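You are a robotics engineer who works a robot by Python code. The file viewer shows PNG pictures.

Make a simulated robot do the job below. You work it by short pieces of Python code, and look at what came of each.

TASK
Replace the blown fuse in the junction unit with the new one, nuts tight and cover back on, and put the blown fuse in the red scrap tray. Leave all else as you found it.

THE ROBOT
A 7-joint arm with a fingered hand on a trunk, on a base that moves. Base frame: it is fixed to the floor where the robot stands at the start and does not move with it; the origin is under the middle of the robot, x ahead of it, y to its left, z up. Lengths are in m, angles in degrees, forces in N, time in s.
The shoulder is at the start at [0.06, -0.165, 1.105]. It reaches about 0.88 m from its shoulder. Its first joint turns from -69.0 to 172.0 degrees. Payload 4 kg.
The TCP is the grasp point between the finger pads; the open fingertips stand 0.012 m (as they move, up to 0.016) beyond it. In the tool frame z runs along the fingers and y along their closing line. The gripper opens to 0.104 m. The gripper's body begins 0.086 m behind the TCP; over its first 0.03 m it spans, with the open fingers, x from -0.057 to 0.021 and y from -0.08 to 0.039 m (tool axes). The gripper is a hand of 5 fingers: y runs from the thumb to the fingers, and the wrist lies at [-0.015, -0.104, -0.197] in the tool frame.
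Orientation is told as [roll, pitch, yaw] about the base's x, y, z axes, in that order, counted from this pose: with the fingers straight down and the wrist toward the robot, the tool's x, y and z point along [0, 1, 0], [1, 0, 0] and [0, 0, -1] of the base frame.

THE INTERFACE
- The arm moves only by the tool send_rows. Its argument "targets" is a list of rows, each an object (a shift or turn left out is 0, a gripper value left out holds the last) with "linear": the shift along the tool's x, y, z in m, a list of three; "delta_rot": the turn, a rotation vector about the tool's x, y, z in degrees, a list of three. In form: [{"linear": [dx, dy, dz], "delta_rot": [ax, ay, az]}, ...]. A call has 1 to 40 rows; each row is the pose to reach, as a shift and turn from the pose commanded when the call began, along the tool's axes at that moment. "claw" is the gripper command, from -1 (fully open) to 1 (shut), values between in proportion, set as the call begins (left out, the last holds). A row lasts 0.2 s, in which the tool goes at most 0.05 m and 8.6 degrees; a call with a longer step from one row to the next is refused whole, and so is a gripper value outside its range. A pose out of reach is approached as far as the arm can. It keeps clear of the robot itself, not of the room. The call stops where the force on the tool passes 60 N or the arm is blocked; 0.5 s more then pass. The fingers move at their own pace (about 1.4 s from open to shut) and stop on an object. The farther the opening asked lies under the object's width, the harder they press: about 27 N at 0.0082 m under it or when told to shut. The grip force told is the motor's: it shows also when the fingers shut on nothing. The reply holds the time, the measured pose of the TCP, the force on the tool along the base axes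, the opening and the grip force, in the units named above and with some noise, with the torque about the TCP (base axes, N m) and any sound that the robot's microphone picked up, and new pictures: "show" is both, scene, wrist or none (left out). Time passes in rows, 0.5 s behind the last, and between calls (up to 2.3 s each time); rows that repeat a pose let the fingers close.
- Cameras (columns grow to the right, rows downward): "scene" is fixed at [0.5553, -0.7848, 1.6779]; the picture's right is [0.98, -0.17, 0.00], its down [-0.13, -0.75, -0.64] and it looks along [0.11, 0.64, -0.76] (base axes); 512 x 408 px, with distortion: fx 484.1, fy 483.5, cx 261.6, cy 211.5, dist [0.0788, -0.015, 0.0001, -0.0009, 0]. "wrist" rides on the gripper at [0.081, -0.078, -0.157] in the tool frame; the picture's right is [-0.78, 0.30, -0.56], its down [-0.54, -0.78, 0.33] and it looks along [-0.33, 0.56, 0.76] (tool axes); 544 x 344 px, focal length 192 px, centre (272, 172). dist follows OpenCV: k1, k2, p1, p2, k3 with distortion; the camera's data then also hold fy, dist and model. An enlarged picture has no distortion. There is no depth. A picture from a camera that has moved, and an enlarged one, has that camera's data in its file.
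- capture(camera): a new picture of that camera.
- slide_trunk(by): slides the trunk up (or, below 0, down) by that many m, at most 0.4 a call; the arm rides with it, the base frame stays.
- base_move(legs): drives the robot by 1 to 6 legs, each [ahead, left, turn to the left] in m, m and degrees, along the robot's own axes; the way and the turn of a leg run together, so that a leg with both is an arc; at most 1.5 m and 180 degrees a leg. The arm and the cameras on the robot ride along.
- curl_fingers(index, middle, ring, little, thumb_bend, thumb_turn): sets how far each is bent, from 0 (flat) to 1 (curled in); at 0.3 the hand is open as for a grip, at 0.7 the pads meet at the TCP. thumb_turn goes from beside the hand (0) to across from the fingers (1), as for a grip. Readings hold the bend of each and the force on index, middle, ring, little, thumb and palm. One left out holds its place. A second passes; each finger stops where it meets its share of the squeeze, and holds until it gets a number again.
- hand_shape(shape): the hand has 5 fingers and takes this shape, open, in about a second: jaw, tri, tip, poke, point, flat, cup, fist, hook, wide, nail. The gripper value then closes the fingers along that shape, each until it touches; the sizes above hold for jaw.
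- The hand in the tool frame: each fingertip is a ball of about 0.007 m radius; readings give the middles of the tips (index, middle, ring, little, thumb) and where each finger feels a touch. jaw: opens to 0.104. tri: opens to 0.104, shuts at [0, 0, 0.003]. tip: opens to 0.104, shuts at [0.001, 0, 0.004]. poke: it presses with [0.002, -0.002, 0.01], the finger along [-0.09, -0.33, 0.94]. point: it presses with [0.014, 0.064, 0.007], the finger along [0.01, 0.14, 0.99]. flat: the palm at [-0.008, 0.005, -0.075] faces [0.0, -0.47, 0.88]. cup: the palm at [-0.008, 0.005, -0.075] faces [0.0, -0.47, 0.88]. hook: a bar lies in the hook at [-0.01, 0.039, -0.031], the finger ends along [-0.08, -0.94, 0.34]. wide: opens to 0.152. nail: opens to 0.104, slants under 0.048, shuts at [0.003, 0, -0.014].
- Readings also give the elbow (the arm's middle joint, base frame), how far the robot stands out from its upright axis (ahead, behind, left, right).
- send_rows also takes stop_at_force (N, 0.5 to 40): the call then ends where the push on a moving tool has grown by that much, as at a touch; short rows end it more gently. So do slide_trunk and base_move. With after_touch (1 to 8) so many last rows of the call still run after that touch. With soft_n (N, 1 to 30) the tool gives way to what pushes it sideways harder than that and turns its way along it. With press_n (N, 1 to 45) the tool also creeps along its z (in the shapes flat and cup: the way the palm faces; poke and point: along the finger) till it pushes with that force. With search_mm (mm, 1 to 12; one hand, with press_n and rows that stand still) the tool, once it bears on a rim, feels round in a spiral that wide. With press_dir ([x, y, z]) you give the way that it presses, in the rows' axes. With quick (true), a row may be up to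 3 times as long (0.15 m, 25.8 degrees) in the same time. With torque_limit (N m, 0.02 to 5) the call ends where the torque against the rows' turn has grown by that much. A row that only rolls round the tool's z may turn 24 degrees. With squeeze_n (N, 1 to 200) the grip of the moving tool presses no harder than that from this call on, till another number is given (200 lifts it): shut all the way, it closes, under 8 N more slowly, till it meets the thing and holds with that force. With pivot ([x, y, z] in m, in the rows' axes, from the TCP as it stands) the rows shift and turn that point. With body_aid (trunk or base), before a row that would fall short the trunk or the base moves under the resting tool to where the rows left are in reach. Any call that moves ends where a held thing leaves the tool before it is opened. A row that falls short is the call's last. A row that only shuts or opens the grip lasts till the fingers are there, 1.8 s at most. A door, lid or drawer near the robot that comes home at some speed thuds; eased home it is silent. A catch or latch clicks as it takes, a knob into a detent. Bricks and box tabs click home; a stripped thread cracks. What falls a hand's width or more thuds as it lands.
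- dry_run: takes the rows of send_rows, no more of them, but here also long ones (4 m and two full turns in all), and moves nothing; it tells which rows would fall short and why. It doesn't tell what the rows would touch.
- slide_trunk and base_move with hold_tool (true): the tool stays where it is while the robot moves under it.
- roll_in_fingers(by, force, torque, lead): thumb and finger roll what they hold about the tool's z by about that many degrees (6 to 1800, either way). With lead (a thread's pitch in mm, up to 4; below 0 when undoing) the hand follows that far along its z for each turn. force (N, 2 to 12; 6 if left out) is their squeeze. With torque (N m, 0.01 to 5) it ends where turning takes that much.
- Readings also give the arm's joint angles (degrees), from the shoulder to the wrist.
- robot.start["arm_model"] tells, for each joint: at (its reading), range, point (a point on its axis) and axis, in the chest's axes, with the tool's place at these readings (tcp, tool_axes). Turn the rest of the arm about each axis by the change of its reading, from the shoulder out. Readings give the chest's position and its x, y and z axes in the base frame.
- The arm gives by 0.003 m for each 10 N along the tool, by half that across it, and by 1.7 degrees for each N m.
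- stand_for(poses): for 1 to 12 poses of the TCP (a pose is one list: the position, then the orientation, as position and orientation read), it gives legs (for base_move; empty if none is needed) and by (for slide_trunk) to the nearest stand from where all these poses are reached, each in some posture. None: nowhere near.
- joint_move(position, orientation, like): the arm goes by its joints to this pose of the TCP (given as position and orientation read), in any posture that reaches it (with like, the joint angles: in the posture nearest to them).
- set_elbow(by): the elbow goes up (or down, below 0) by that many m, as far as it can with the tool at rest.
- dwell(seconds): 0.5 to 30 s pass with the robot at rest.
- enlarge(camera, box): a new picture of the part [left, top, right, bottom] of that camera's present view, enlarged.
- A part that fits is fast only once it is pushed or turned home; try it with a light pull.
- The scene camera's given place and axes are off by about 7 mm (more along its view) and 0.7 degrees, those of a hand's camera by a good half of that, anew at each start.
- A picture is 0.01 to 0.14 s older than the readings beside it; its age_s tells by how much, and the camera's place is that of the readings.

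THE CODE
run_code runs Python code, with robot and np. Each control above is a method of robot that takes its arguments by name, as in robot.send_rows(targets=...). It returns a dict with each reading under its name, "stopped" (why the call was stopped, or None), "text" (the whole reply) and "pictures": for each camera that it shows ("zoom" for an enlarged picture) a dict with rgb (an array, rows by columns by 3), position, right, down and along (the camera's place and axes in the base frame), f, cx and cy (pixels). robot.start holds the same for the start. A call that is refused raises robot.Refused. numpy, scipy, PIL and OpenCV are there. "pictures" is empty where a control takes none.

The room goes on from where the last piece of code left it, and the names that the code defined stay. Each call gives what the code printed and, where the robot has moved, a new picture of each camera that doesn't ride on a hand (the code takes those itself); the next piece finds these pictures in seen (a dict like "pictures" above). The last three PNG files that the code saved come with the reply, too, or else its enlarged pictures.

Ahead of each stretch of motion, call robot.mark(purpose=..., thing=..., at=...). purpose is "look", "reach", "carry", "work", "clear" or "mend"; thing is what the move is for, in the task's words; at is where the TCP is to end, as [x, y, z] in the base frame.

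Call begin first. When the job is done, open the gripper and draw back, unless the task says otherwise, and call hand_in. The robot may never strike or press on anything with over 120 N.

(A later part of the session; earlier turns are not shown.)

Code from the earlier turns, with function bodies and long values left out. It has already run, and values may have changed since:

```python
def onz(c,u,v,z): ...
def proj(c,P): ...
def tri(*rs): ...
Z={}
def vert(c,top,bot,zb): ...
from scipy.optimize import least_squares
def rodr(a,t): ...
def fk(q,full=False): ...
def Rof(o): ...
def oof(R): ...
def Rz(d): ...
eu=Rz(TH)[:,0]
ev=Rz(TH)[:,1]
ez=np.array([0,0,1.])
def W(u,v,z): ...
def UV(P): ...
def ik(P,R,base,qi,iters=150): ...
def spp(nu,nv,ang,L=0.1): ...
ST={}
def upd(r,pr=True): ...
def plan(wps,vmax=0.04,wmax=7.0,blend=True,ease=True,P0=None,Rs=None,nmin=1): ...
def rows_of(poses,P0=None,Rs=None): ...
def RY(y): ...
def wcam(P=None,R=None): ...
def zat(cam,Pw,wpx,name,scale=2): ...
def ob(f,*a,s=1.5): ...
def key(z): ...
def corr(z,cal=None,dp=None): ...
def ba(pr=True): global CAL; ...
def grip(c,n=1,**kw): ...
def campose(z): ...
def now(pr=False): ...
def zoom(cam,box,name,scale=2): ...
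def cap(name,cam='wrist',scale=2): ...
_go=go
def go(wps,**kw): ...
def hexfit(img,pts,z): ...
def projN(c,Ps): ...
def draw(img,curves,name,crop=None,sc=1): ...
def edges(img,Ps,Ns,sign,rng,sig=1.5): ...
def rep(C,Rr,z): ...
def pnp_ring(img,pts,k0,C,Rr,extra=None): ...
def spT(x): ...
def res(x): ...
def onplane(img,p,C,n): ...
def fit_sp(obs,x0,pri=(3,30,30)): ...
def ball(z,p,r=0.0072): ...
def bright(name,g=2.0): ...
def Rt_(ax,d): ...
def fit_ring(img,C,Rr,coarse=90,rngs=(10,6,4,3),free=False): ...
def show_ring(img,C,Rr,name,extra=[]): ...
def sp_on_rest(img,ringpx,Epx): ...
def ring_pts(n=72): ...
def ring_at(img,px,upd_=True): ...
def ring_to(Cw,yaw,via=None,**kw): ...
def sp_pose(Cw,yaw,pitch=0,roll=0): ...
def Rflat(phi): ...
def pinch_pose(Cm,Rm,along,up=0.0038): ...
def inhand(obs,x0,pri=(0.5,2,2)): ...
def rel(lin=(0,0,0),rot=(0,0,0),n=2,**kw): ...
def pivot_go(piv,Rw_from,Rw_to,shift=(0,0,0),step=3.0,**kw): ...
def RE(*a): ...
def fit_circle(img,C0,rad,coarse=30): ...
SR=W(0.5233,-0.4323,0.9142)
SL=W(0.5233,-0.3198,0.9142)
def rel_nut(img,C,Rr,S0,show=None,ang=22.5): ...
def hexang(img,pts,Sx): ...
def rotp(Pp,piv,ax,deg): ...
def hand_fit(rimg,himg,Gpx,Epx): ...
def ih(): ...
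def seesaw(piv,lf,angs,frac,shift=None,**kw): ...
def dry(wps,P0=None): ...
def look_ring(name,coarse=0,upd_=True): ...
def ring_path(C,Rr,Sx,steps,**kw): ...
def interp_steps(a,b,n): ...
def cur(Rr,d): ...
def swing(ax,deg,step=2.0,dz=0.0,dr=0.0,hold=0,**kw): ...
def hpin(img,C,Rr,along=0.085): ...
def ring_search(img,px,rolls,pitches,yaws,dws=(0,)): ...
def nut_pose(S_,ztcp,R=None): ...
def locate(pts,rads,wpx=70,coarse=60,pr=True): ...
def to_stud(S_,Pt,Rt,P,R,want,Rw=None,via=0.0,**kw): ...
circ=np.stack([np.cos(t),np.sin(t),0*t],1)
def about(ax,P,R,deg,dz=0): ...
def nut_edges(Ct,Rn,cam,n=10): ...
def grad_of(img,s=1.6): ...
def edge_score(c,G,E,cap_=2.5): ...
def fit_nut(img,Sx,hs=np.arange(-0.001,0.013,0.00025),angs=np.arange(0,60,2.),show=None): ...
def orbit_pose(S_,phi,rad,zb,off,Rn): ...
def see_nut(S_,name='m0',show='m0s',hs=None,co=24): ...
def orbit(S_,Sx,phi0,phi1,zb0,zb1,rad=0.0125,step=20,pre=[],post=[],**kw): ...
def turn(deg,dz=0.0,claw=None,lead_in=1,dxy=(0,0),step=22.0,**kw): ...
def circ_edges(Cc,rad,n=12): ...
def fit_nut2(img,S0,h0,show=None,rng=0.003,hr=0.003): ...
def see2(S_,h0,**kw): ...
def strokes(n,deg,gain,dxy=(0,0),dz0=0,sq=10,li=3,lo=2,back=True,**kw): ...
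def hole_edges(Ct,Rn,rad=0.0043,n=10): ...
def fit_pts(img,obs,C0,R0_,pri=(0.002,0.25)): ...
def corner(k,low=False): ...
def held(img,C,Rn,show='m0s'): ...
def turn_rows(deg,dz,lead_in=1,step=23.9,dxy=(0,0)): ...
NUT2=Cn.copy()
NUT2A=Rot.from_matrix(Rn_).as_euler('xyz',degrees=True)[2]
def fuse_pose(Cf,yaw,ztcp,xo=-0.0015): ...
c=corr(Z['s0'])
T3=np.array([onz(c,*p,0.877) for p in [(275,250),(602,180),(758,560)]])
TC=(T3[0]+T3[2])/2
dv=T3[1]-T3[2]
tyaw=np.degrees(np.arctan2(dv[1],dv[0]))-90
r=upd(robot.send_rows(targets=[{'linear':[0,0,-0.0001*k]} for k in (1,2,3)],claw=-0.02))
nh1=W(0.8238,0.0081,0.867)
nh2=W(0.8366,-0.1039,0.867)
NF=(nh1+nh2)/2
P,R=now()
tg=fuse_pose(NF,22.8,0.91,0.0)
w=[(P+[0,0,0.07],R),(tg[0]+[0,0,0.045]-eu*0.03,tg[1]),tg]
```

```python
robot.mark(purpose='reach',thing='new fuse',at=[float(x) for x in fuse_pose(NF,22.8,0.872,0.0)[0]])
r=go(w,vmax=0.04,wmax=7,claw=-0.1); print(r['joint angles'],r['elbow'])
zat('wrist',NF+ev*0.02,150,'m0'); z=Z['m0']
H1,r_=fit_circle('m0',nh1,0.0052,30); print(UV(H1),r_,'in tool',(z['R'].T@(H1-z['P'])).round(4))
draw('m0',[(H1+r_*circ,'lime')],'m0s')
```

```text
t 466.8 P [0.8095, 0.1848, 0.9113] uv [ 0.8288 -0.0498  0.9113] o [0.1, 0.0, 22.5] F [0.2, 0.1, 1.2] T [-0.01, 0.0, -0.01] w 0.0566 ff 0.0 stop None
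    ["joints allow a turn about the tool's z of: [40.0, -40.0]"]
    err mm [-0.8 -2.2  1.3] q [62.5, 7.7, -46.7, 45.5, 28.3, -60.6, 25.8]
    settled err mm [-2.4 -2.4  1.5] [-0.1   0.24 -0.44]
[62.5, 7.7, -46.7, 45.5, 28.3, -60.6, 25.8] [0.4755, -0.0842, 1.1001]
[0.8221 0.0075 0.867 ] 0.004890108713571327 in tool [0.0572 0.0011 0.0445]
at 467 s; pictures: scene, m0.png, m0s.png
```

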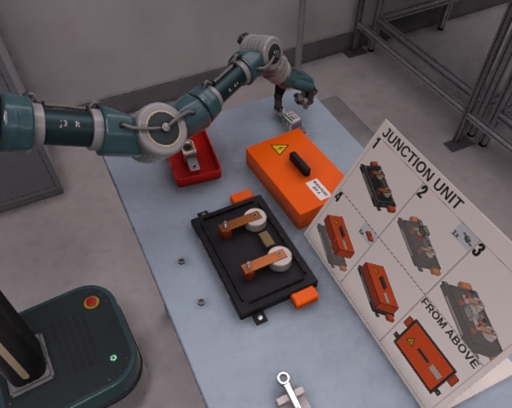

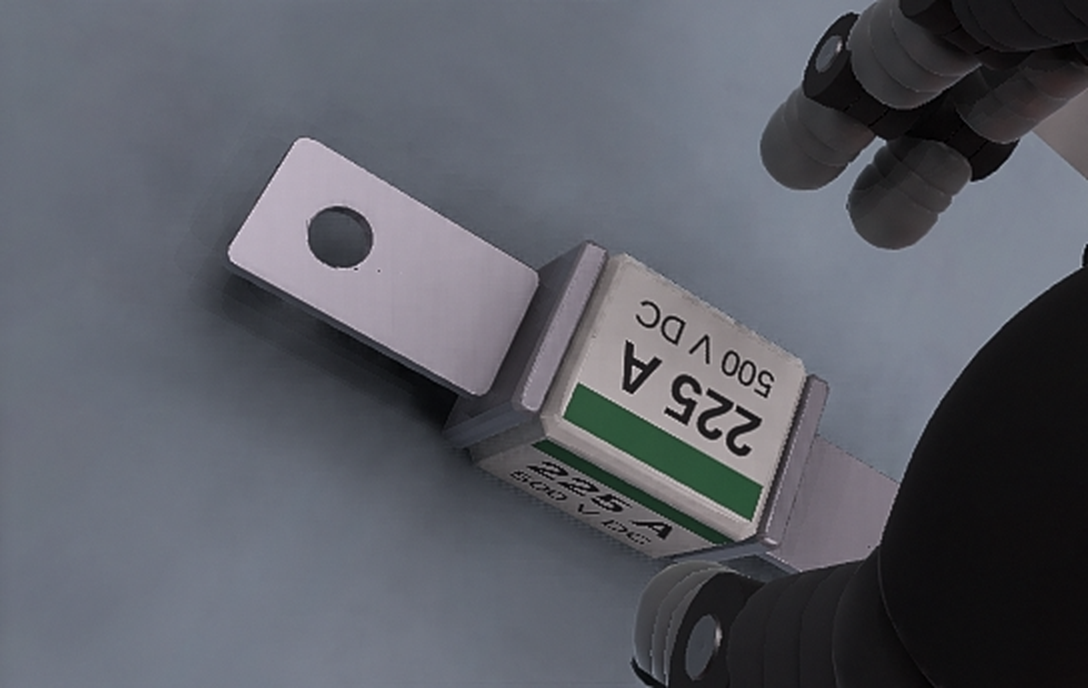

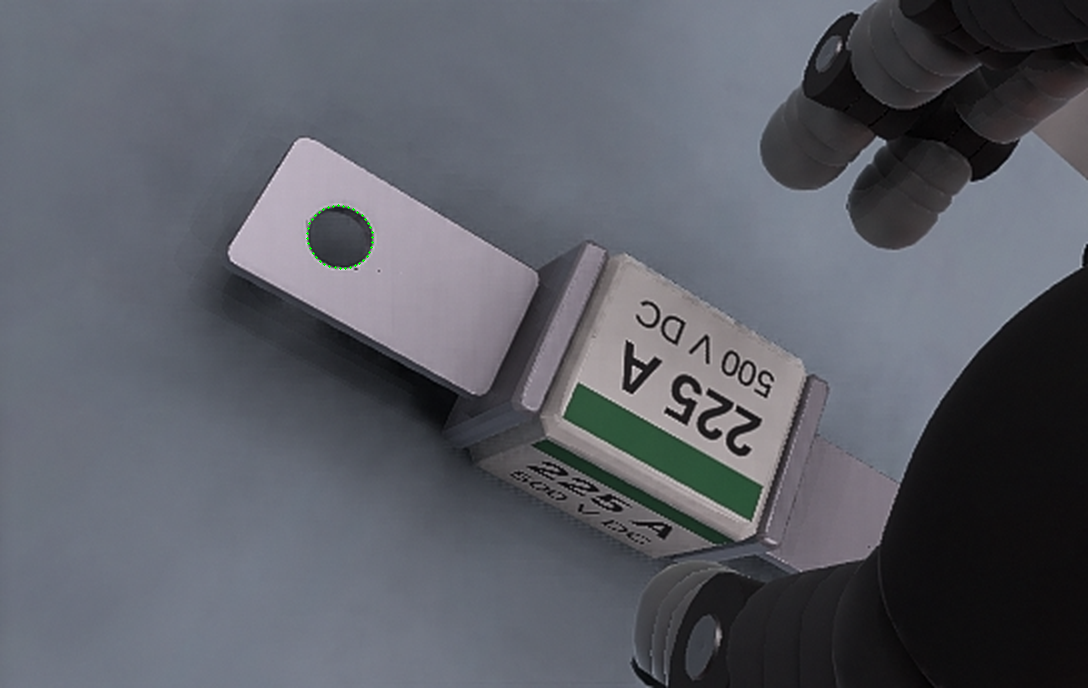

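```python
def fit_line(img,A,B,rng=5,n=24):
    """horizontal edge from A to B: returns refined end points at the same height"""
    c=corr(Z[img]); t=np.linspace(0,1,n)[:,None]; N=np.cross(ez,(B-A)/np.linalg.norm(B-A))
    for rg in (rng,3):
        Ps=A+(B-A)*t; e,nn,st=edges(img,Ps,np.tile(N,(n,1)),0,rg,1.2); Q=np.array([onz(c,*p,A[2]) for p in e]); s=(Q-A)@(B-A)/np.sum((B-A)**2); o=(Q-A)@N
        f=least_squares(lambda x:(x[0]+x[1]*s-o)*1e4,np.zeros(2),loss='soft_l1',f_scale=0.5,x_scale=1e-4); A,B=A+N*f.x[0],B+N*(f.x[0]+f.x[1])
    return A,B
def blade(img,Hc,yaw,rng=8,show=None):
    H,r_=fit_circle(img,Hc,0.0049,24); ex=Rz(yaw)[:,0]; ey=Rz(yaw)[:,1]; out=[]; cur_=[]
    for sg in (1,-1):
        A,B=fit_line(img,H+ey*sg*BW-ex*0.028,H+ey*sg*BW+ex*0.010,rng); out.append((np.degrees(np.arctan2(*(B-A)[[1,0]])),((A+B)/2-H)@ey)); cur_.append((np.linspace(A,B,30),'cyan'))
    print('hole',UV(H),'r %.2f'%(r_*1e3),'edges (yaw, offset mm)',[(round(a,2),round(o*1e3,2)) for a,o in out])
    if show: draw(img,cur_+[(H+r_*circ,'lime')],show)
    return H,np.mean([a for a,o in out])
c=corr(z); print([UV(onz(c,*p,0.867)) for p in [(305,137),(540,273),(228,255),(487,396)]])
BW=0.012
H1,fy=blade('m0',H1,112.8,show='m0s')
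Rg=RY(fy-90); Fc=H1-Rz(fy)[:,0]*0.05625
Pg=Fc-Rg@[0,-0.0007,0.0045]
ST['P'],ST['R']=z['P'].copy(),z['R'].copy()
r=_go([(Pg+[0,0,0.022],Rg),(Pg,Rg)],vmax=0.01,stop_at_force=4)
r=grip(1,squeeze_n=16); print(r['finger forces'],r['fingertips'])
zat('wrist',NF+ev*0.02,150,'m0'); z=Z['m0']
H1,fy=blade('m0',H1,fy,show='m1s'); print('hole in tool',(z['R'].T@(H1-z['P'])).round(4),'yaw in hand',fy-90-oof(z['R'])[2])
```

```text
[array([0.8317, 0.0208, 0.867 ]), array([ 0.8371, -0.0213,  0.867 ]), array([0.81  , 0.0186, 0.867 ]), array([ 0.8151, -0.0247,  0.867 ])]
hole [0.8221 0.0075 0.867 ] r 4.89 edges (yaw, offset mm) [(np.float64(113.04), np.float64(11.45)), (np.float64(112.8), np.float64(-11.49))]
t 469.4 P [0.8119, 0.1885, 0.8691] uv [ 0.8322 -0.047   0.8691] o [-0.1, -0.2, 23.5] F [0.1, 0.2, 0.7] T [-0.02, -0.03, -0.05] w 0.0566 ff 0.1 stop None
    ["joints allow a turn about the tool's z of: [40.0, -30.0]"]
    err mm [ 2.4  2.1 -2.4] q [61.2, 5.3, -46.8, 38.3, 27.9, -53.5, 23.3]
t 471.3 P [0.8119, 0.1886, 0.8689] uv [ 0.8322 -0.0469  0.8689] o [-0.1, -0.2, 23.5] F [-0.5, -0.7, -1.4] T [0.0, 0.0, 0.06] w 0.0249 ff 16.0 stop None
    ['mean force: [0.02, 0.08, 0.19]', 'touch: [[0.0094, 0.0125, 0.0032], [-0.0077, 0.0124, 0.0042], -, -, [-0.0001, -0.0191, 0.0028]]', "joints allow a turn about the tool's z of: [40.0, -30.0]"]
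[8.5, 7.1, 0.0, 0.0, 15.8, 0.0] [[0.0084, 0.0174, 0.004], [-0.008, 0.0182, 0.0037], [-0.0248, -0.0076, -0.0596], [-0.0359, -0.0074, -0.0658], [0.0002, -0.024, 0.0034]]
hole [0.8204 0.0074 0.867 ] r 4.89 edges (yaw, offset mm) [(np.float64(115.76), np.float64(11.68)), (np.float64(115.52), np.float64(-11.26))]
hole in tool [ 0.0558 -0.0039  0.0021] yaw in hand 2.3325430416194735
at 471 s; pictures: scene, m0s.png, m0.png, m1s.png
```

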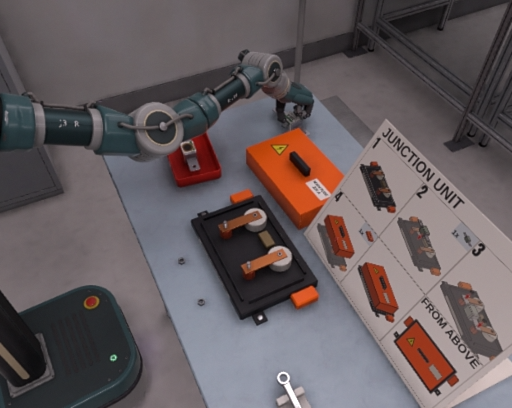

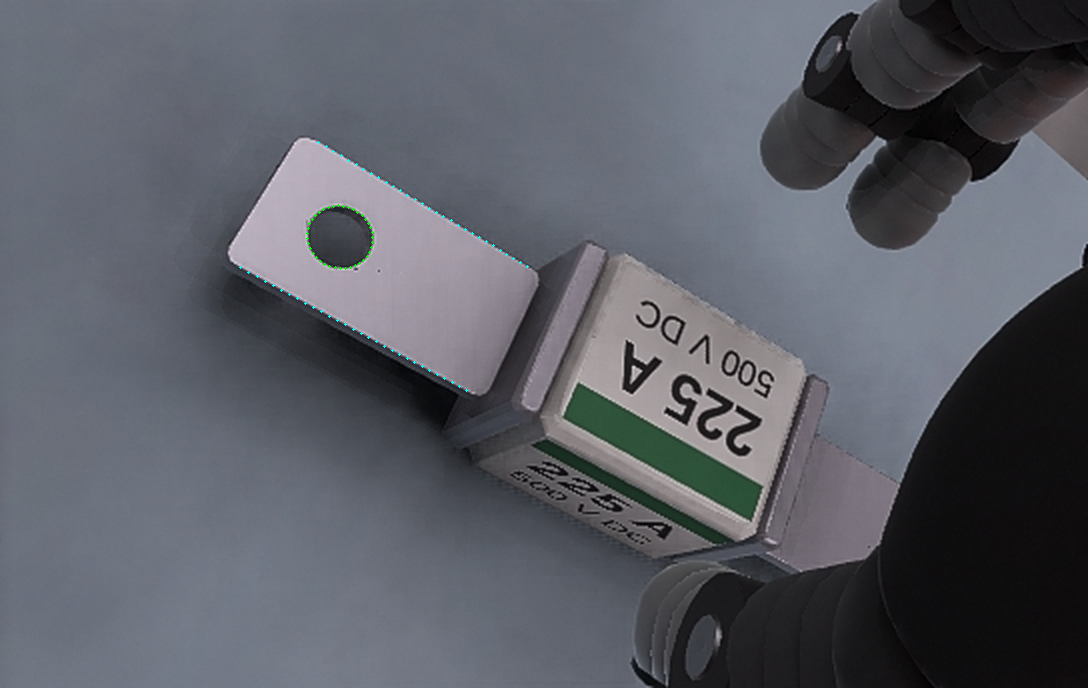

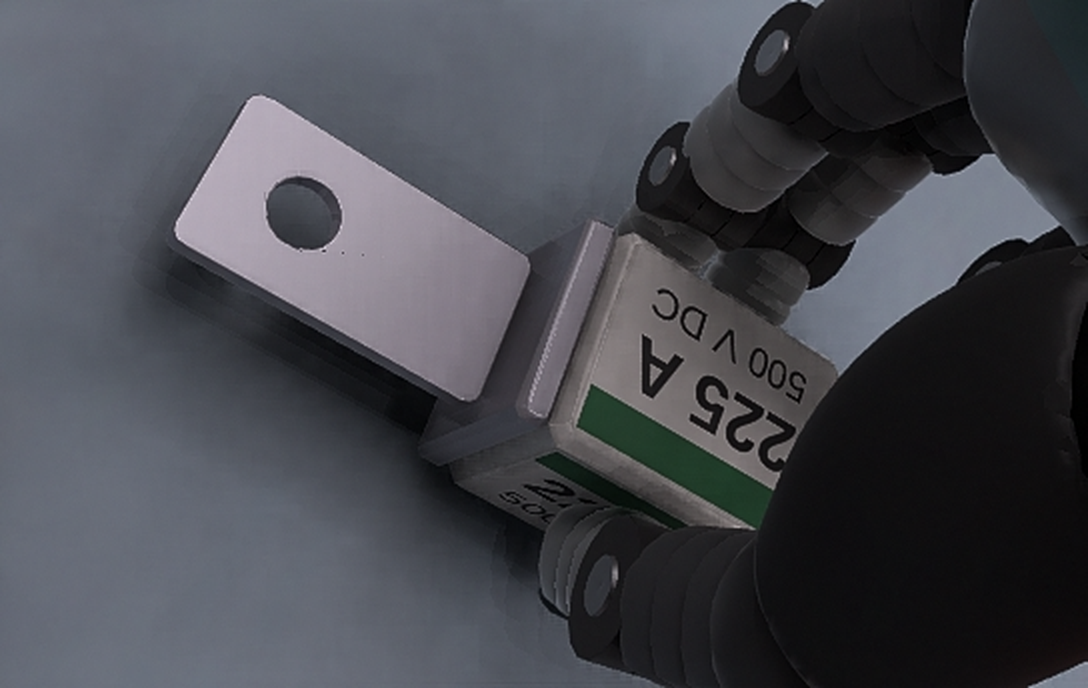

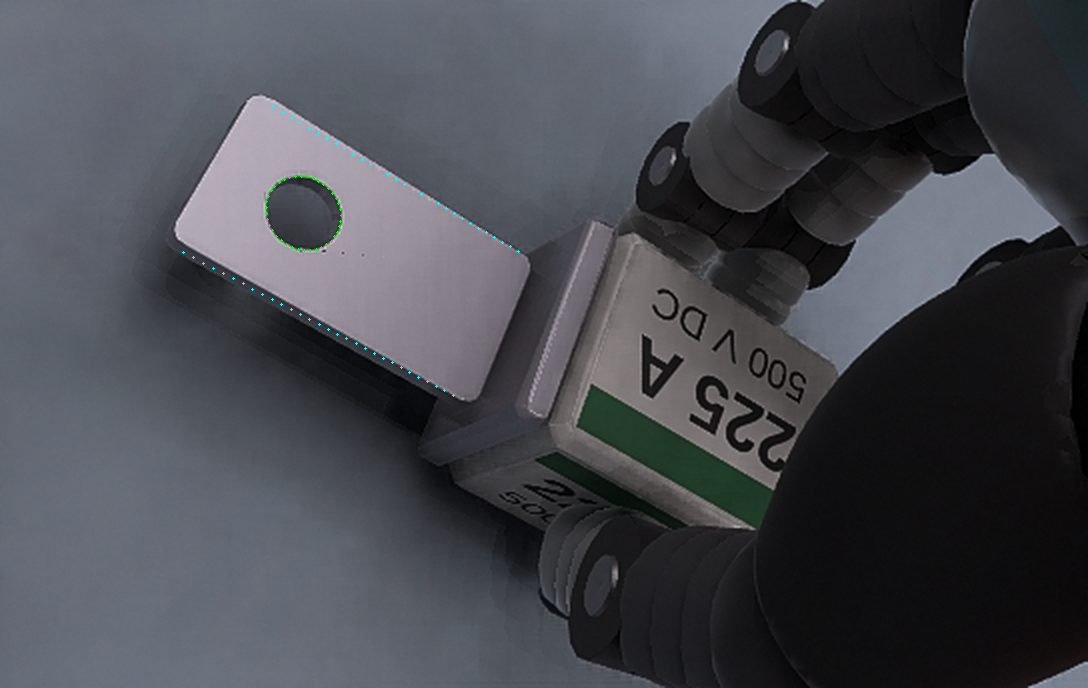

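```python
BW=0.01147
FH={'h':z['R'].T@(H1-z['P']),'R':z['R'].T@Rz(fy)}
SYAW=np.degrees(np.arctan2(*(SL-SR)[[1,0]])); print(SYAW,np.linalg.norm(SL-SR),np.linalg.norm(nh1-nh2))
def fuse_at(Hw,yaw):
    R=Rz(yaw)@FH['R'].T; return Hw-R@FH['h'],R
P,R=now()
tg=fuse_at(SL+[0,0,0.0105],SYAW)
w=[(P+[0,0,0.10],R),(W(0.70,-0.14,0.995),RY(19)),(tg[0]+[0,0,0.045],tg[1]),tg]
dry(w)
robot.mark(purpose='carry',thing='new fuse, onto the studs',at=[float(x) for x in fuse_at(SL-[0,0,0.0122],SYAW)[0]])
r=go(w,vmax=0.04,wmax=7,blend=0.035); print(r['finger forces'],r['fingertips'],r['joint angles'],r['elbow'])
P,R=now(); Hc=P+R@FH['h']
zat('wrist',Hc-ev*0.01,110,'m0'); z=Z['m0']
H1,fy=blade('m0',Hc,SYAW,show='m1s'); print('hole in tool',(z['R'].T@(H1-z['P'])).round(4),'yaw in hand',fy-90-oof(z['R'])[2])
zat('scene',SR,60,'s0')
```

```text
106.30000000000001 0.11250000000000002 0.11272905570437465
4 every row is in reach
fingertips at the last pose, as now bent (base frame): [[0.624, -0.2, 0.922], [0.63, -0.217, 0.922], [0.609, -0.239, 0.987], [0.611, -0.25, 0.992], [0.587, -0.219, 0.923]]
t 475.8 P [0.6114, -0.2142, 0.9254] uv [ 0.5267 -0.3772  0.9254] o [-0.1, -0.4, 13.8] F [0.1, 0.1, -1.9] T [0.0, -0.04, 0.03] w 0.0231 ff 15.9 stop None
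    ['touch: [[0.0085, 0.0126, 0.0043], [-0.0076, 0.013, 0.0036], -, -, [0.0009, -0.019, 0.0031]]', "joints allow a turn about the tool's z of: [130.0, -20.0]"]
    err mm [ 2.1 -0.9 -1.5] q [2.3, 90.9, -26.3, 120.2, 44.6, -43.1, 57.7]
    settled err mm [ 1.2 -0.5 -1.3] [ 0.1  -0.03 -0.21]
[7.9, 6.9, 0.0, 0.0, 15.0, 0.0] [[0.0086, 0.0178, 0.0046], [-0.008, 0.0182, 0.0037], [-0.025, -0.0031, -0.0665], [-0.0369, -0.004, -0.0703], [0.0011, -0.0235, 0.003]] [2.3, 90.9, -26.3, 120.2, 44.6, -43.1, 57.7] [0.3136, -0.4707, 1.2418]
hole [ 0.5247 -0.3202  0.9234] r 4.83 edges (yaw, offset mm) [(np.float64(102.59), np.float64(10.94)), (np.float64(102.94), np.float64(-11.66))]
hole in tool [ 0.0563 -0.0038  0.0021] yaw in hand -0.9975452130818958
at 476 s; pictures: scene, m0.png, m1s.png, s0.png
```

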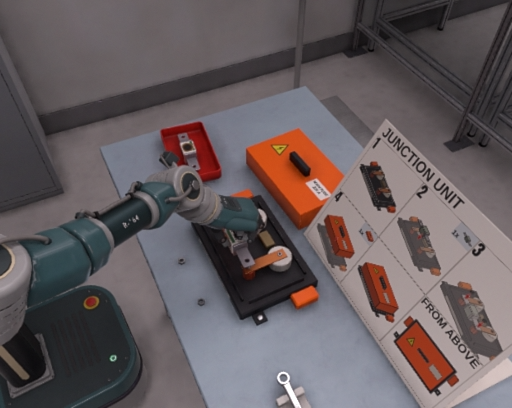

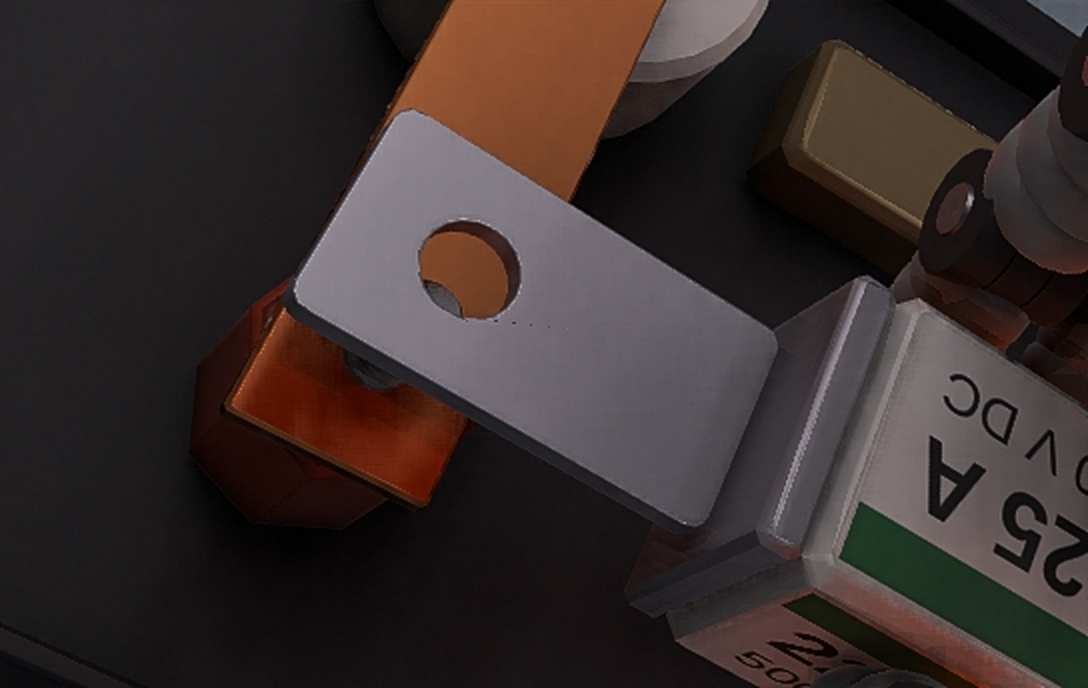

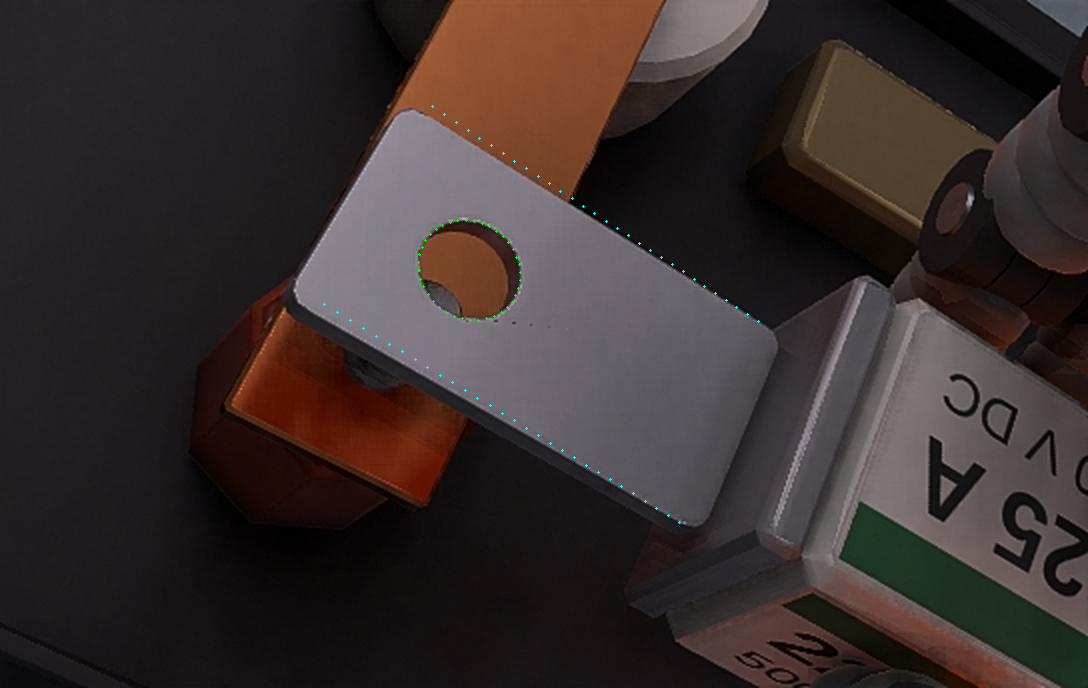

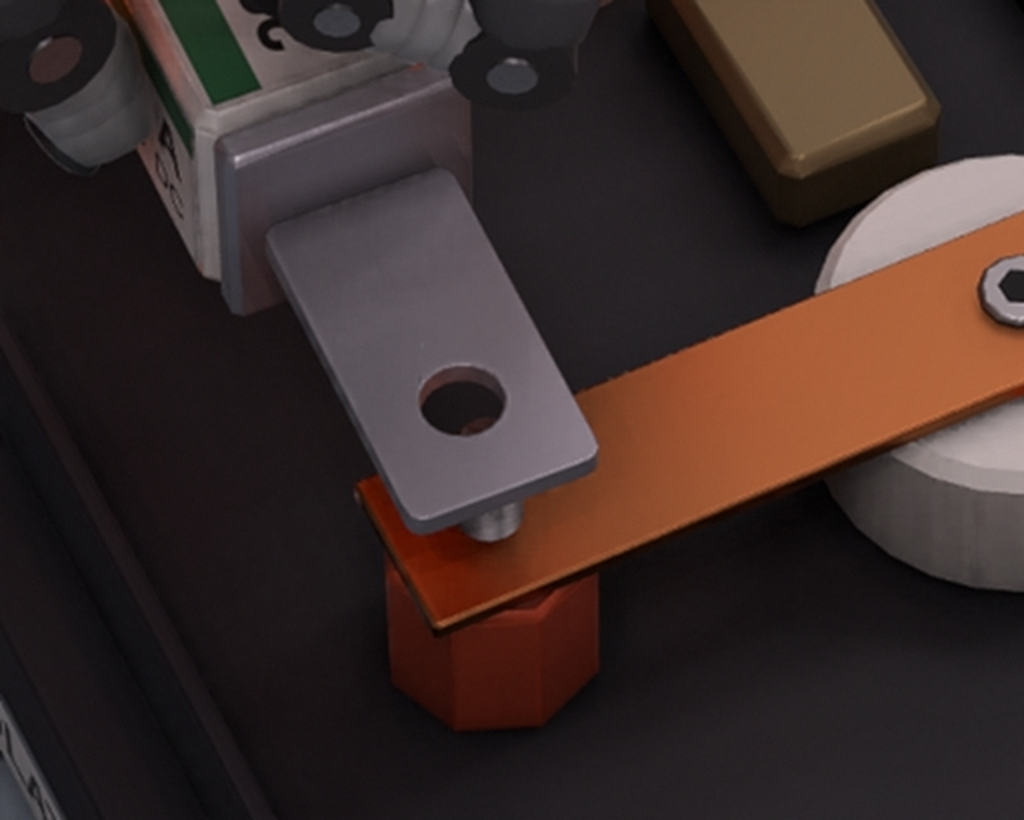

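```python
c=corr(z)
H1,fy=blade('m0',H1,108.5,rng=14); H1,fy=blade('m0',H1,fy,rng=5,show='m1s'); print('yaw in hand',fy-90-oof(z['R'])[2])
cs=corr(Z['s0'])
print('right hole by scene',UV(onz(cs,463,401,H1[2])),'predicted',UV(H1-Rz(fy)[:,0]*0.1127))
print('stud R in scene px',proj(cs,SR),proj(cs,SR-[0,0,0.015]),' stud L px',proj(c,SL),proj(c,SL-[0,0,0.015]))
draw('m0',[(SL+0.003*circ,'lime'),(SL-[0,0,0.015]+0.004*circ,'cyan')],'m0s',crop=np.array([280,180,600,440]),sc=3)
draw('s0',[(SR+0.003*circ,'lime'),(SR-[0,0,0.015]+0.004*circ,'cyan')],'s0s',crop=np.array([340,320,640,580]),sc=3)
```

```text
hole [ 0.5247 -0.3202  0.9234] r 4.83 edges (yaw, offset mm) [(np.float64(100.63), np.float64(10.64)), (np.float64(100.91), np.float64(-12.02))]
hole [ 0.5247 -0.3202  0.9234] r 4.83 edges (yaw, offset mm) [(np.float64(102.77), np.float64(11.6)), (np.float64(104.48), np.float64(-11.25))]
yaw in hand -0.13433579745343494
right hole by scene [ 0.5209 -0.4319  0.9234] predicted [ 0.5194 -0.4328  0.9234]
stud R in scene px [485.9239 442.5646] [488.2311 517.0931]  stud L px [425.7855 309.0782] [375.1536 351.9244]
at 476 s; pictures: m1s.png, m0s.png, s0s.png
```

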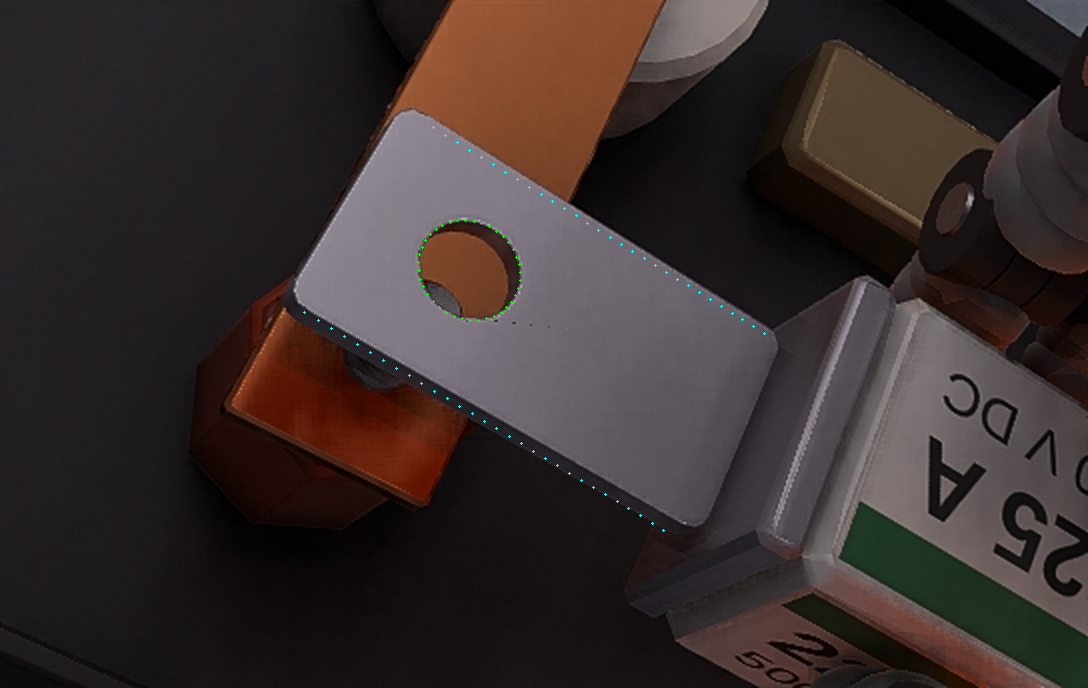

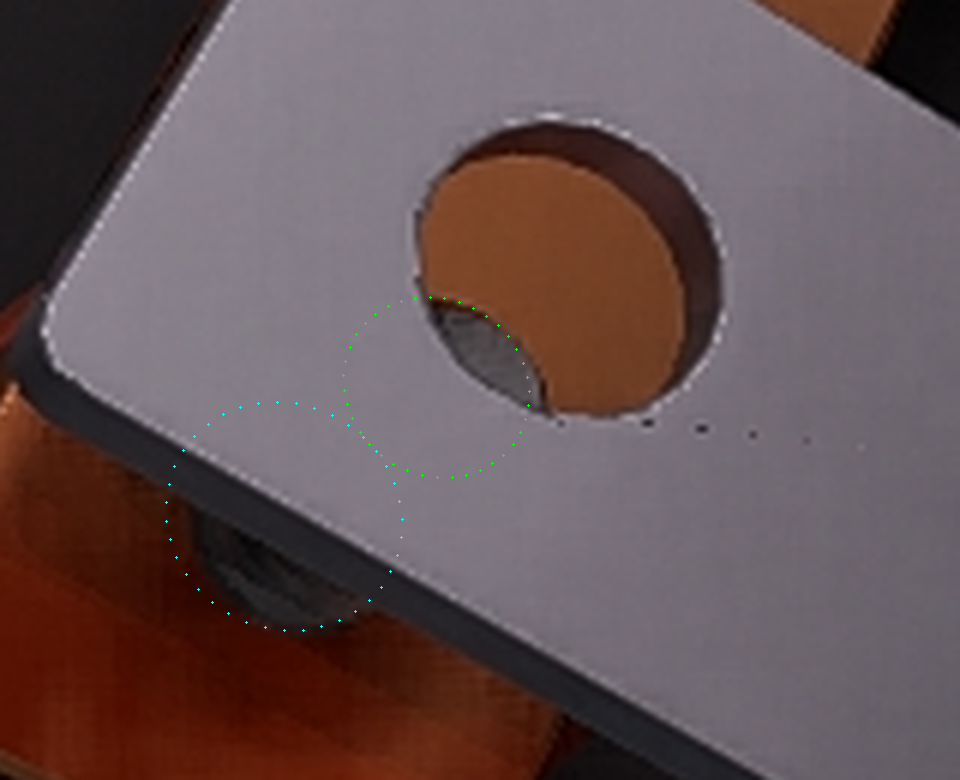

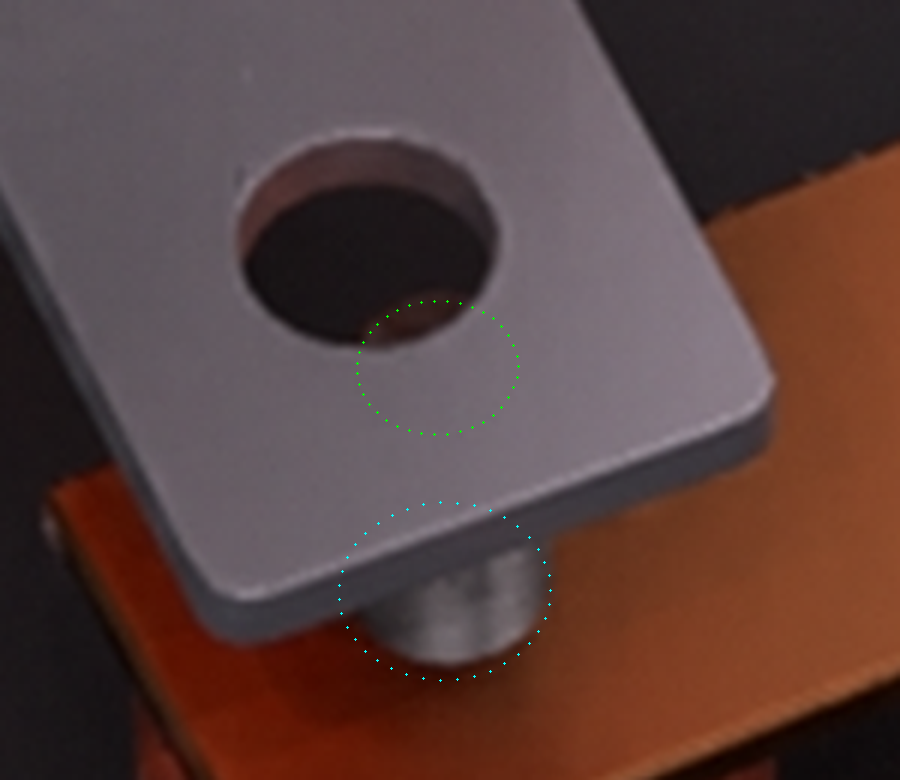

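```python
for a_,b_ in [((420,112),(765,326)),((300,304),(680,523))]:
    d_=onz(c,*a_,H1[2])-onz(c,*b_,H1[2]); print(np.degrees(np.arctan2(d_[1],d_[0])))
HR=onz(cs,463,401,H1[2]+0.0005); HL=H1.copy()
ang=np.degrees(np.arctan2(*(HL-HR)[[1,0]])); mid_=(HL+HR)/2; tgt_=(SL+SR)/2; print(ang,UV(mid_))
P,R=z['P'],z['R']; ST['P'],ST['R']=P.copy(),R.copy()
Rd=Rz(SYAW-ang); P1=np.r_[(tgt_+Rd@(P-mid_))[:2],P[2]]; R1=Rd@R
ps=[(0.5*(P+P1)-[0,0,0.0005],Rz((SYAW-ang)/2)@R)]+[(P1-[0,0,k*1e-3],R1) for k in (2,4.5,7,9.5,12.5,16,19,21,22.5,24)]
r=upd(robot.send_rows(targets=rows_of(ps),stop_at_force=4.5)); print(r['finger forces'],r['fingertips'])
zat('wrist',SL-ev*0.01-[0,0,0.01],110,'m0'); zat('scene',SR,60,'s0')
```

```text
104.6152533209403
104.19467584986945
104.27754246289139 [ 0.5227 -0.3762  0.9237]
t 478.8 P [0.6119, -0.2105, 0.9053] uv [ 0.5282 -0.3738  0.9053] o [0.0, -0.3, 15.9] F [-0.6, -0.8, -0.5] T [0.03, -0.01, -0.01] w 0.023 ff 15.9 stop stopped in row 11: the force on the tool changed by as much as was asked; the commanded pose now lies on the row's line, as far along as the tool got
    ['touch: [[0.0092, 0.0128, 0.0044], [-0.0077, 0.0129, 0.0041], -, -, [0.0012, -0.0193, 0.003]]', "joints allow a turn about the tool's z of: [130.0, -20.0]", "stopped in row 11: the force on the tool changed by as much as was asked; the commanded pose now lies on the row's line, as far along as the tool got"]
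[8.2, 7.2, 0.1, 0.0, 15.9, 0.1] [[0.0092, 0.0171, 0.0049], [-0.008, 0.0182, 0.0037], [-0.025, -0.0031, -0.0665], [-0.0369, -0.004, -0.0703], [0.0011, -0.0235, 0.003]]
at 479 s; pictures: scene, m0.png, s0.png
```

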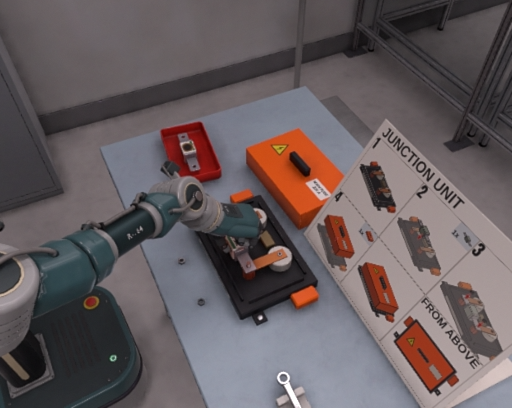

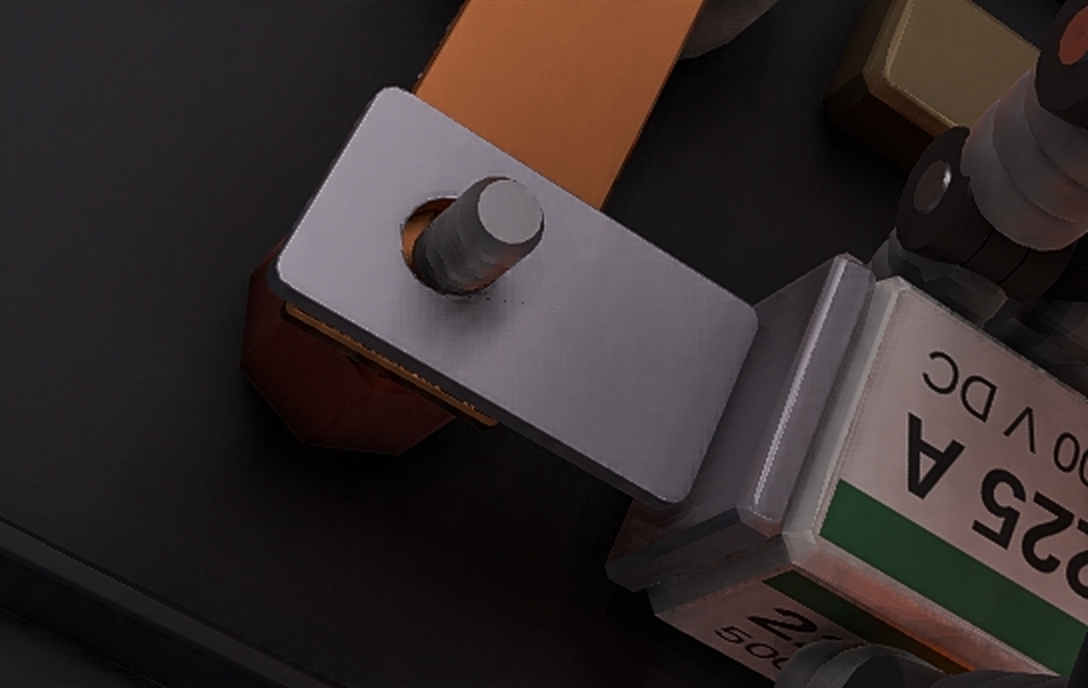

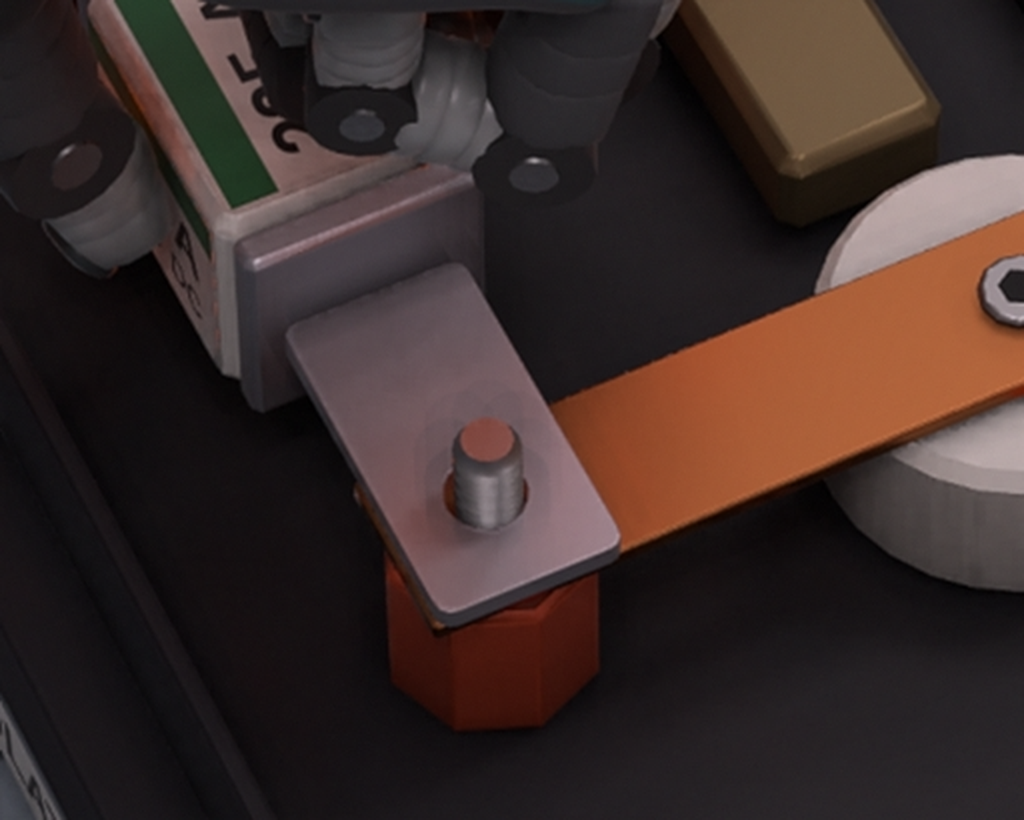

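```python
P,R=now()
robot.mark(purpose='clear',thing='new fuse',at=[float(x) for x in P+[0,0,0.035]])
r=upd(robot.send_rows(targets=[{'linear':[0,0,k]} for k in (0.0004,0.0006,0.0007,-0.004,-0.016,-0.032)],claw=-0.1)); print(r['finger forces'])
P,R=now(); RS=RY(NUT2A-90)
robot.mark(purpose='reach',thing='left nut',at=[float(x) for x in nut_pose(NUT2,0.844,RS)[0]])
r=go([(P+[0,0,0.006]-eu*0.04,RY(8)),nut_pose(NUT2,0.905,RS)],vmax=0.035,wmax=7)
r=upd(robot.hand_shape(shape='nail'))
r=go([nut_pose(NUT2,0.862,RS)],vmax=0.009,claw=0.56); print(r['fingertips'][0],r['fingertips'][4],r['joint angles'],r['elbow'])
def fit_free(img,N0,show='m0s',rng=0.004):
    c=corr(Z[img]); G=grad_of(img); cam=c['position']
    f=lambda dx,dy,a:edge_score(c,G,nut_edges(N0+[dx,dy,0],Rz(a),cam,6))
    g=np.arange(-rng,rng+1e-6,0.0005)
    cand=sorted([(f(x,y,a),x,y,a) for x in g for y in g for a in np.arange(0,60,6.)],reverse=True)[:4]; out=[]
    for s in cand:
        for st,sa in ((0.0002,2),(0.0001,0.7)):
            s=max([(f(s[1]+i*st,s[2]+j*st,s[3]+k*sa),s[1]+i*st,s[2]+j*st,s[3]+k*sa) for i in(-2,-1,0,1,2) for j in(-2,-1,0,1,2) for k in(-2,-1,0,1,2)])
        out.append(s)
    s=max(out); N=N0+[s[1],s[2],0]; z=Z[img]; nt=z['R'].T@(N-z['P']); print('nut',UV(N),'corners %.1f score %.1f'%(s[3]%60,s[0]),'in tool',nt.round(4))
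    draw(img,[(np.concatenate(nut_edges(N,Rz(s[3]),cam)),'cyan')],show); return N,s[3]%60,nt
zat('wrist',NUT2,70,'m0'); N,an,nt=fit_free('m0',np.r_[NUT2[:2],0.8563])
```

```text
t 481.5 P [0.6106, -0.2112, 0.9366] uv [ 0.5268 -0.3741  0.9366] o [0.0, -0.3, 15.9] F [0.8, 0.8, -0.8] T [0.01, -0.02, 0.01] w 0.0576 ff 0.2 stop None
    ["joints allow a turn about the tool's z of: [130.0, -20.0]"]
[0.1, 0.0, 0.1, 0.0, 0.0, 0.0]
t 483.1 P [0.4967, -0.203, 0.9036] uv [ 0.4198 -0.3342  0.9036] o [0.0, -0.2, -5.0] F [0.0, 0.4, -0.3] T [-0.03, -0.01, -0.01] w 0.0576 ff 0.0 stop None
    ["joints allow a turn about the tool's z of: [50.0, -340.0]"]
    err mm [ 2.  -2.  -1.4] q [3.9, 94.1, -43.6, 141.3, 17.6, -64.2, 101.1]
    settled err mm [-0.  -0.9 -1.2] [ 0.02 -0.11  0.03]
t 484.0 P [0.4963, -0.2024, 0.9052] uv [ 0.4195 -0.3336  0.9052] o [-0.3, -0.1, -5.0] F [-0.3, -0.6, 0.4] T [0.0, 0.0, 0.04] w 0.0949 ff 0.1 stop None
t 486.0 P [0.4944, -0.1989, 0.8606] uv [ 0.4187 -0.3297  0.8606] o [-0.3, 0.0, -5.0] F [0.0, -0.7, -0.7] T [0.02, 0.04, 0.01] w 0.0244 ff 5.1 stop None
    ["joints allow a turn about the tool's z of: [90.0, -340.0]"]
    err mm [-0.3  2.1 -1.4] q [1.4, 86.9, -46.2, 136.5, 10.7, -64.8, 100.5]
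    settled err mm [-1.2  0.1 -1.3] [-0.26 -0.13  0.04]
[0.0029, 0.0176, -0.0135] [0.002, -0.0213, -0.0161] [1.4, 86.9, -46.2, 136.5, 10.7, -64.8, 100.5] [0.308, -0.4715, 1.2134]
nut [ 0.4176 -0.3297  0.8563] corners 24.7 score 22.2 in tool [ 0.0016 -0.0003  0.0044]
at 486 s; pictures: scene, m0.png, m0s.png
```

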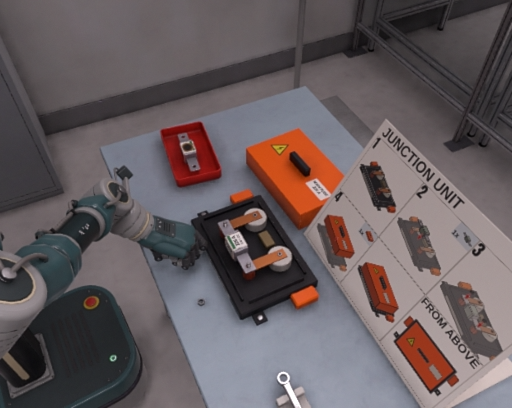

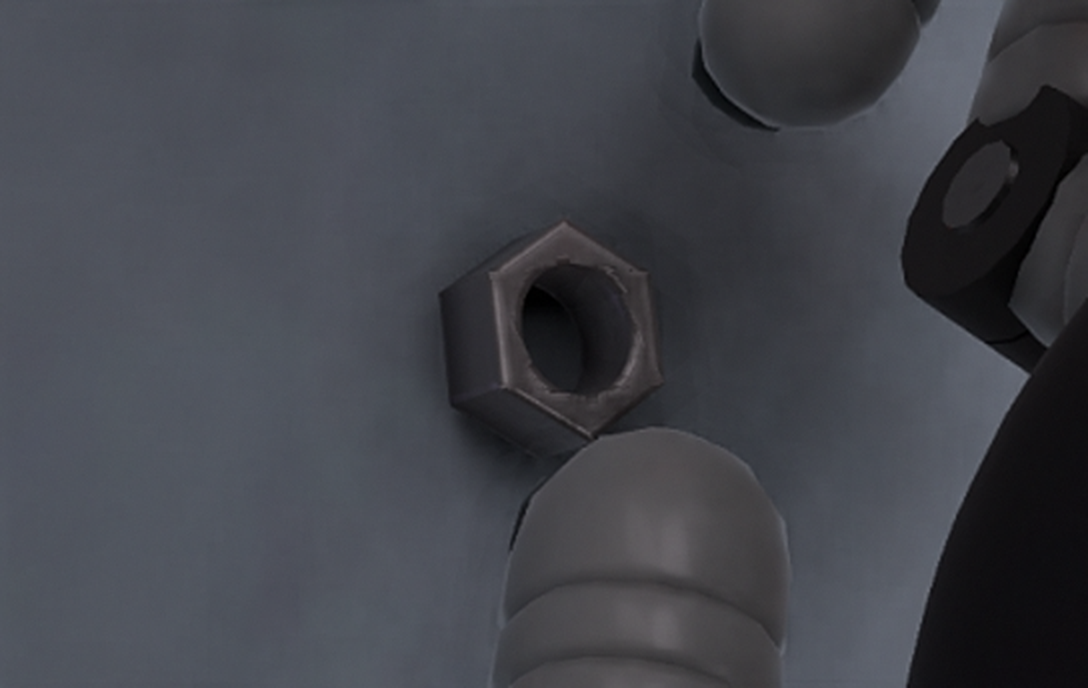

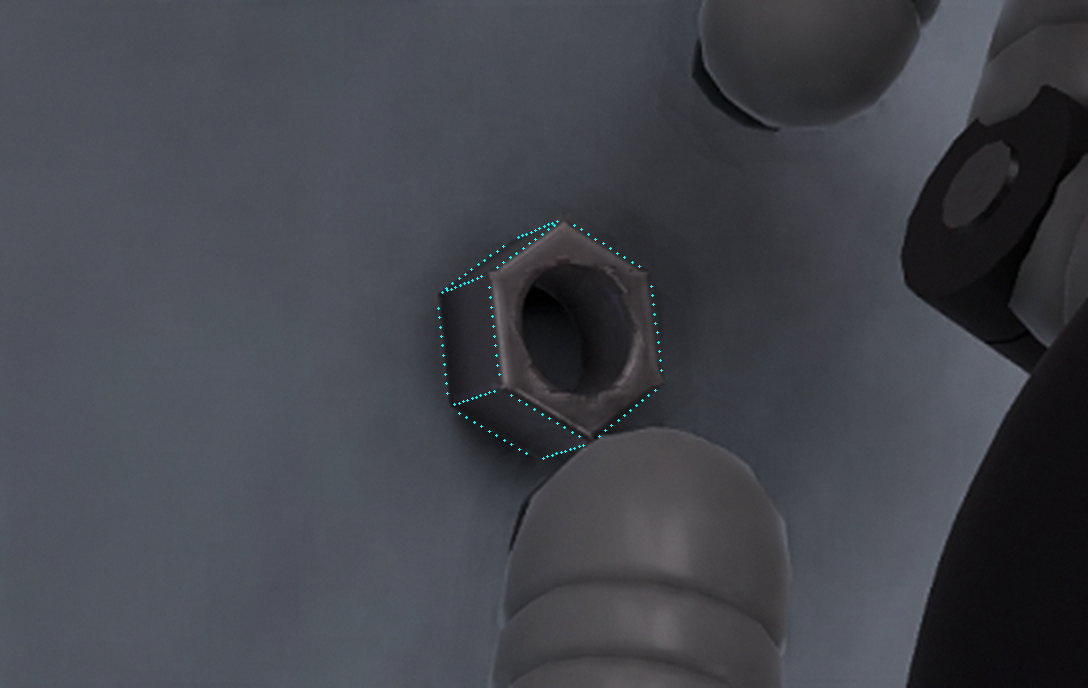

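```python
def pick_nut(nt):
    dl=nt-np.array([0.0026,-0.001,-0.0135])
    rows=[{'linear':[float(dl[0]*min(1,2*k)),float(dl[1]*min(1,2*k)),float(dl[2]*k)]} for k in (0.25,0.52,0.75,0.88,0.98,1.06,1.14,1.22)]
    r=upd(robot.send_rows(targets=rows,stop_at_force=2))
    r=upd(robot.send_rows(targets=[{'linear':[0,0,0]}],claw=1,squeeze_n=6,press_n=2)); print(r['finger forces'],r['fingertips'][0],r['fingertips'][4])
    return r
r=pick_nut(nt)
robot.mark(purpose='carry',thing='left nut, onto its stud',at=[float(x) for x in nut_pose(SL,0.901)[0]])
r=upd(robot.send_rows(targets=[{'linear':[0,0,-k]} for k in (0.004,0.012,0.02)])); print(r['finger forces'],r['fingertips'][0],r['fingertips'][4])
P,R=now(); zat('wrist',P+R@[0.003,0,-0.008],70,'m0')
```

```text
t 488.1 P [0.4956, -0.201, 0.8441] uv [ 0.4193 -0.332   0.8441] o [-0.3, -0.1, -5.0] F [0.5, -0.1, 0.8] T [0.0, -0.02, 0.01] w 0.023 ff 0.0 stop stopped in row 8: the force on the tool changed by as much as was asked; the commanded pose now lies on the row's line, as far along as the tool got
    ['touch: [[0.0062, 0.0141, -0.0072], -, -, -, -]', "joints allow a turn about the tool's z of: [90.0, -180.0]", "stopped in row 8: the force on the tool changed by as much as was asked; the commanded pose now lies on the row's line, as far along as the tool got"]
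t 490.0 P [0.4958, -0.2016, 0.8427] uv [ 0.4193 -0.3327  0.8427] o [-0.3, -0.1, -5.0] F [-1.1, 0.0, 2.0] T [0.02, 0.03, -0.02] w 0.0088 ff 6.4 stop None
    ['touch: [[0.0006, 0.0047, -0.0108], -, -, -, [0.0009, -0.0081, -0.0113]]', "joints allow a turn about the tool's z of: [90.0, -180.0]"]
[5.4, 0.0, 0.1, 0.1, 5.5, 0.0] [0.0042, 0.0105, -0.0136] [0.0026, -0.0129, -0.0153]
t 491.1 P [0.4969, -0.2022, 0.8616] uv [ 0.4202 -0.3335  0.8616] o [-0.3, -0.1, -5.0] F [0.1, 0.3, 0.3] T [-0.02, -0.01, 0.03] w 0.0083 ff 6.1 stop None
    ['touch: [[0.0007, 0.005, -0.0097], -, -, -, [0.0027, -0.008, -0.0101]]', "joints allow a turn about the tool's z of: [90.0, -340.0]"]
[4.9, 0.0, 0.0, 0.0, 5.0, 0.1] [0.0038, 0.0103, -0.013] [0.0026, -0.0129, -0.0153]
at 491 s; pictures: scene, m0.png
```

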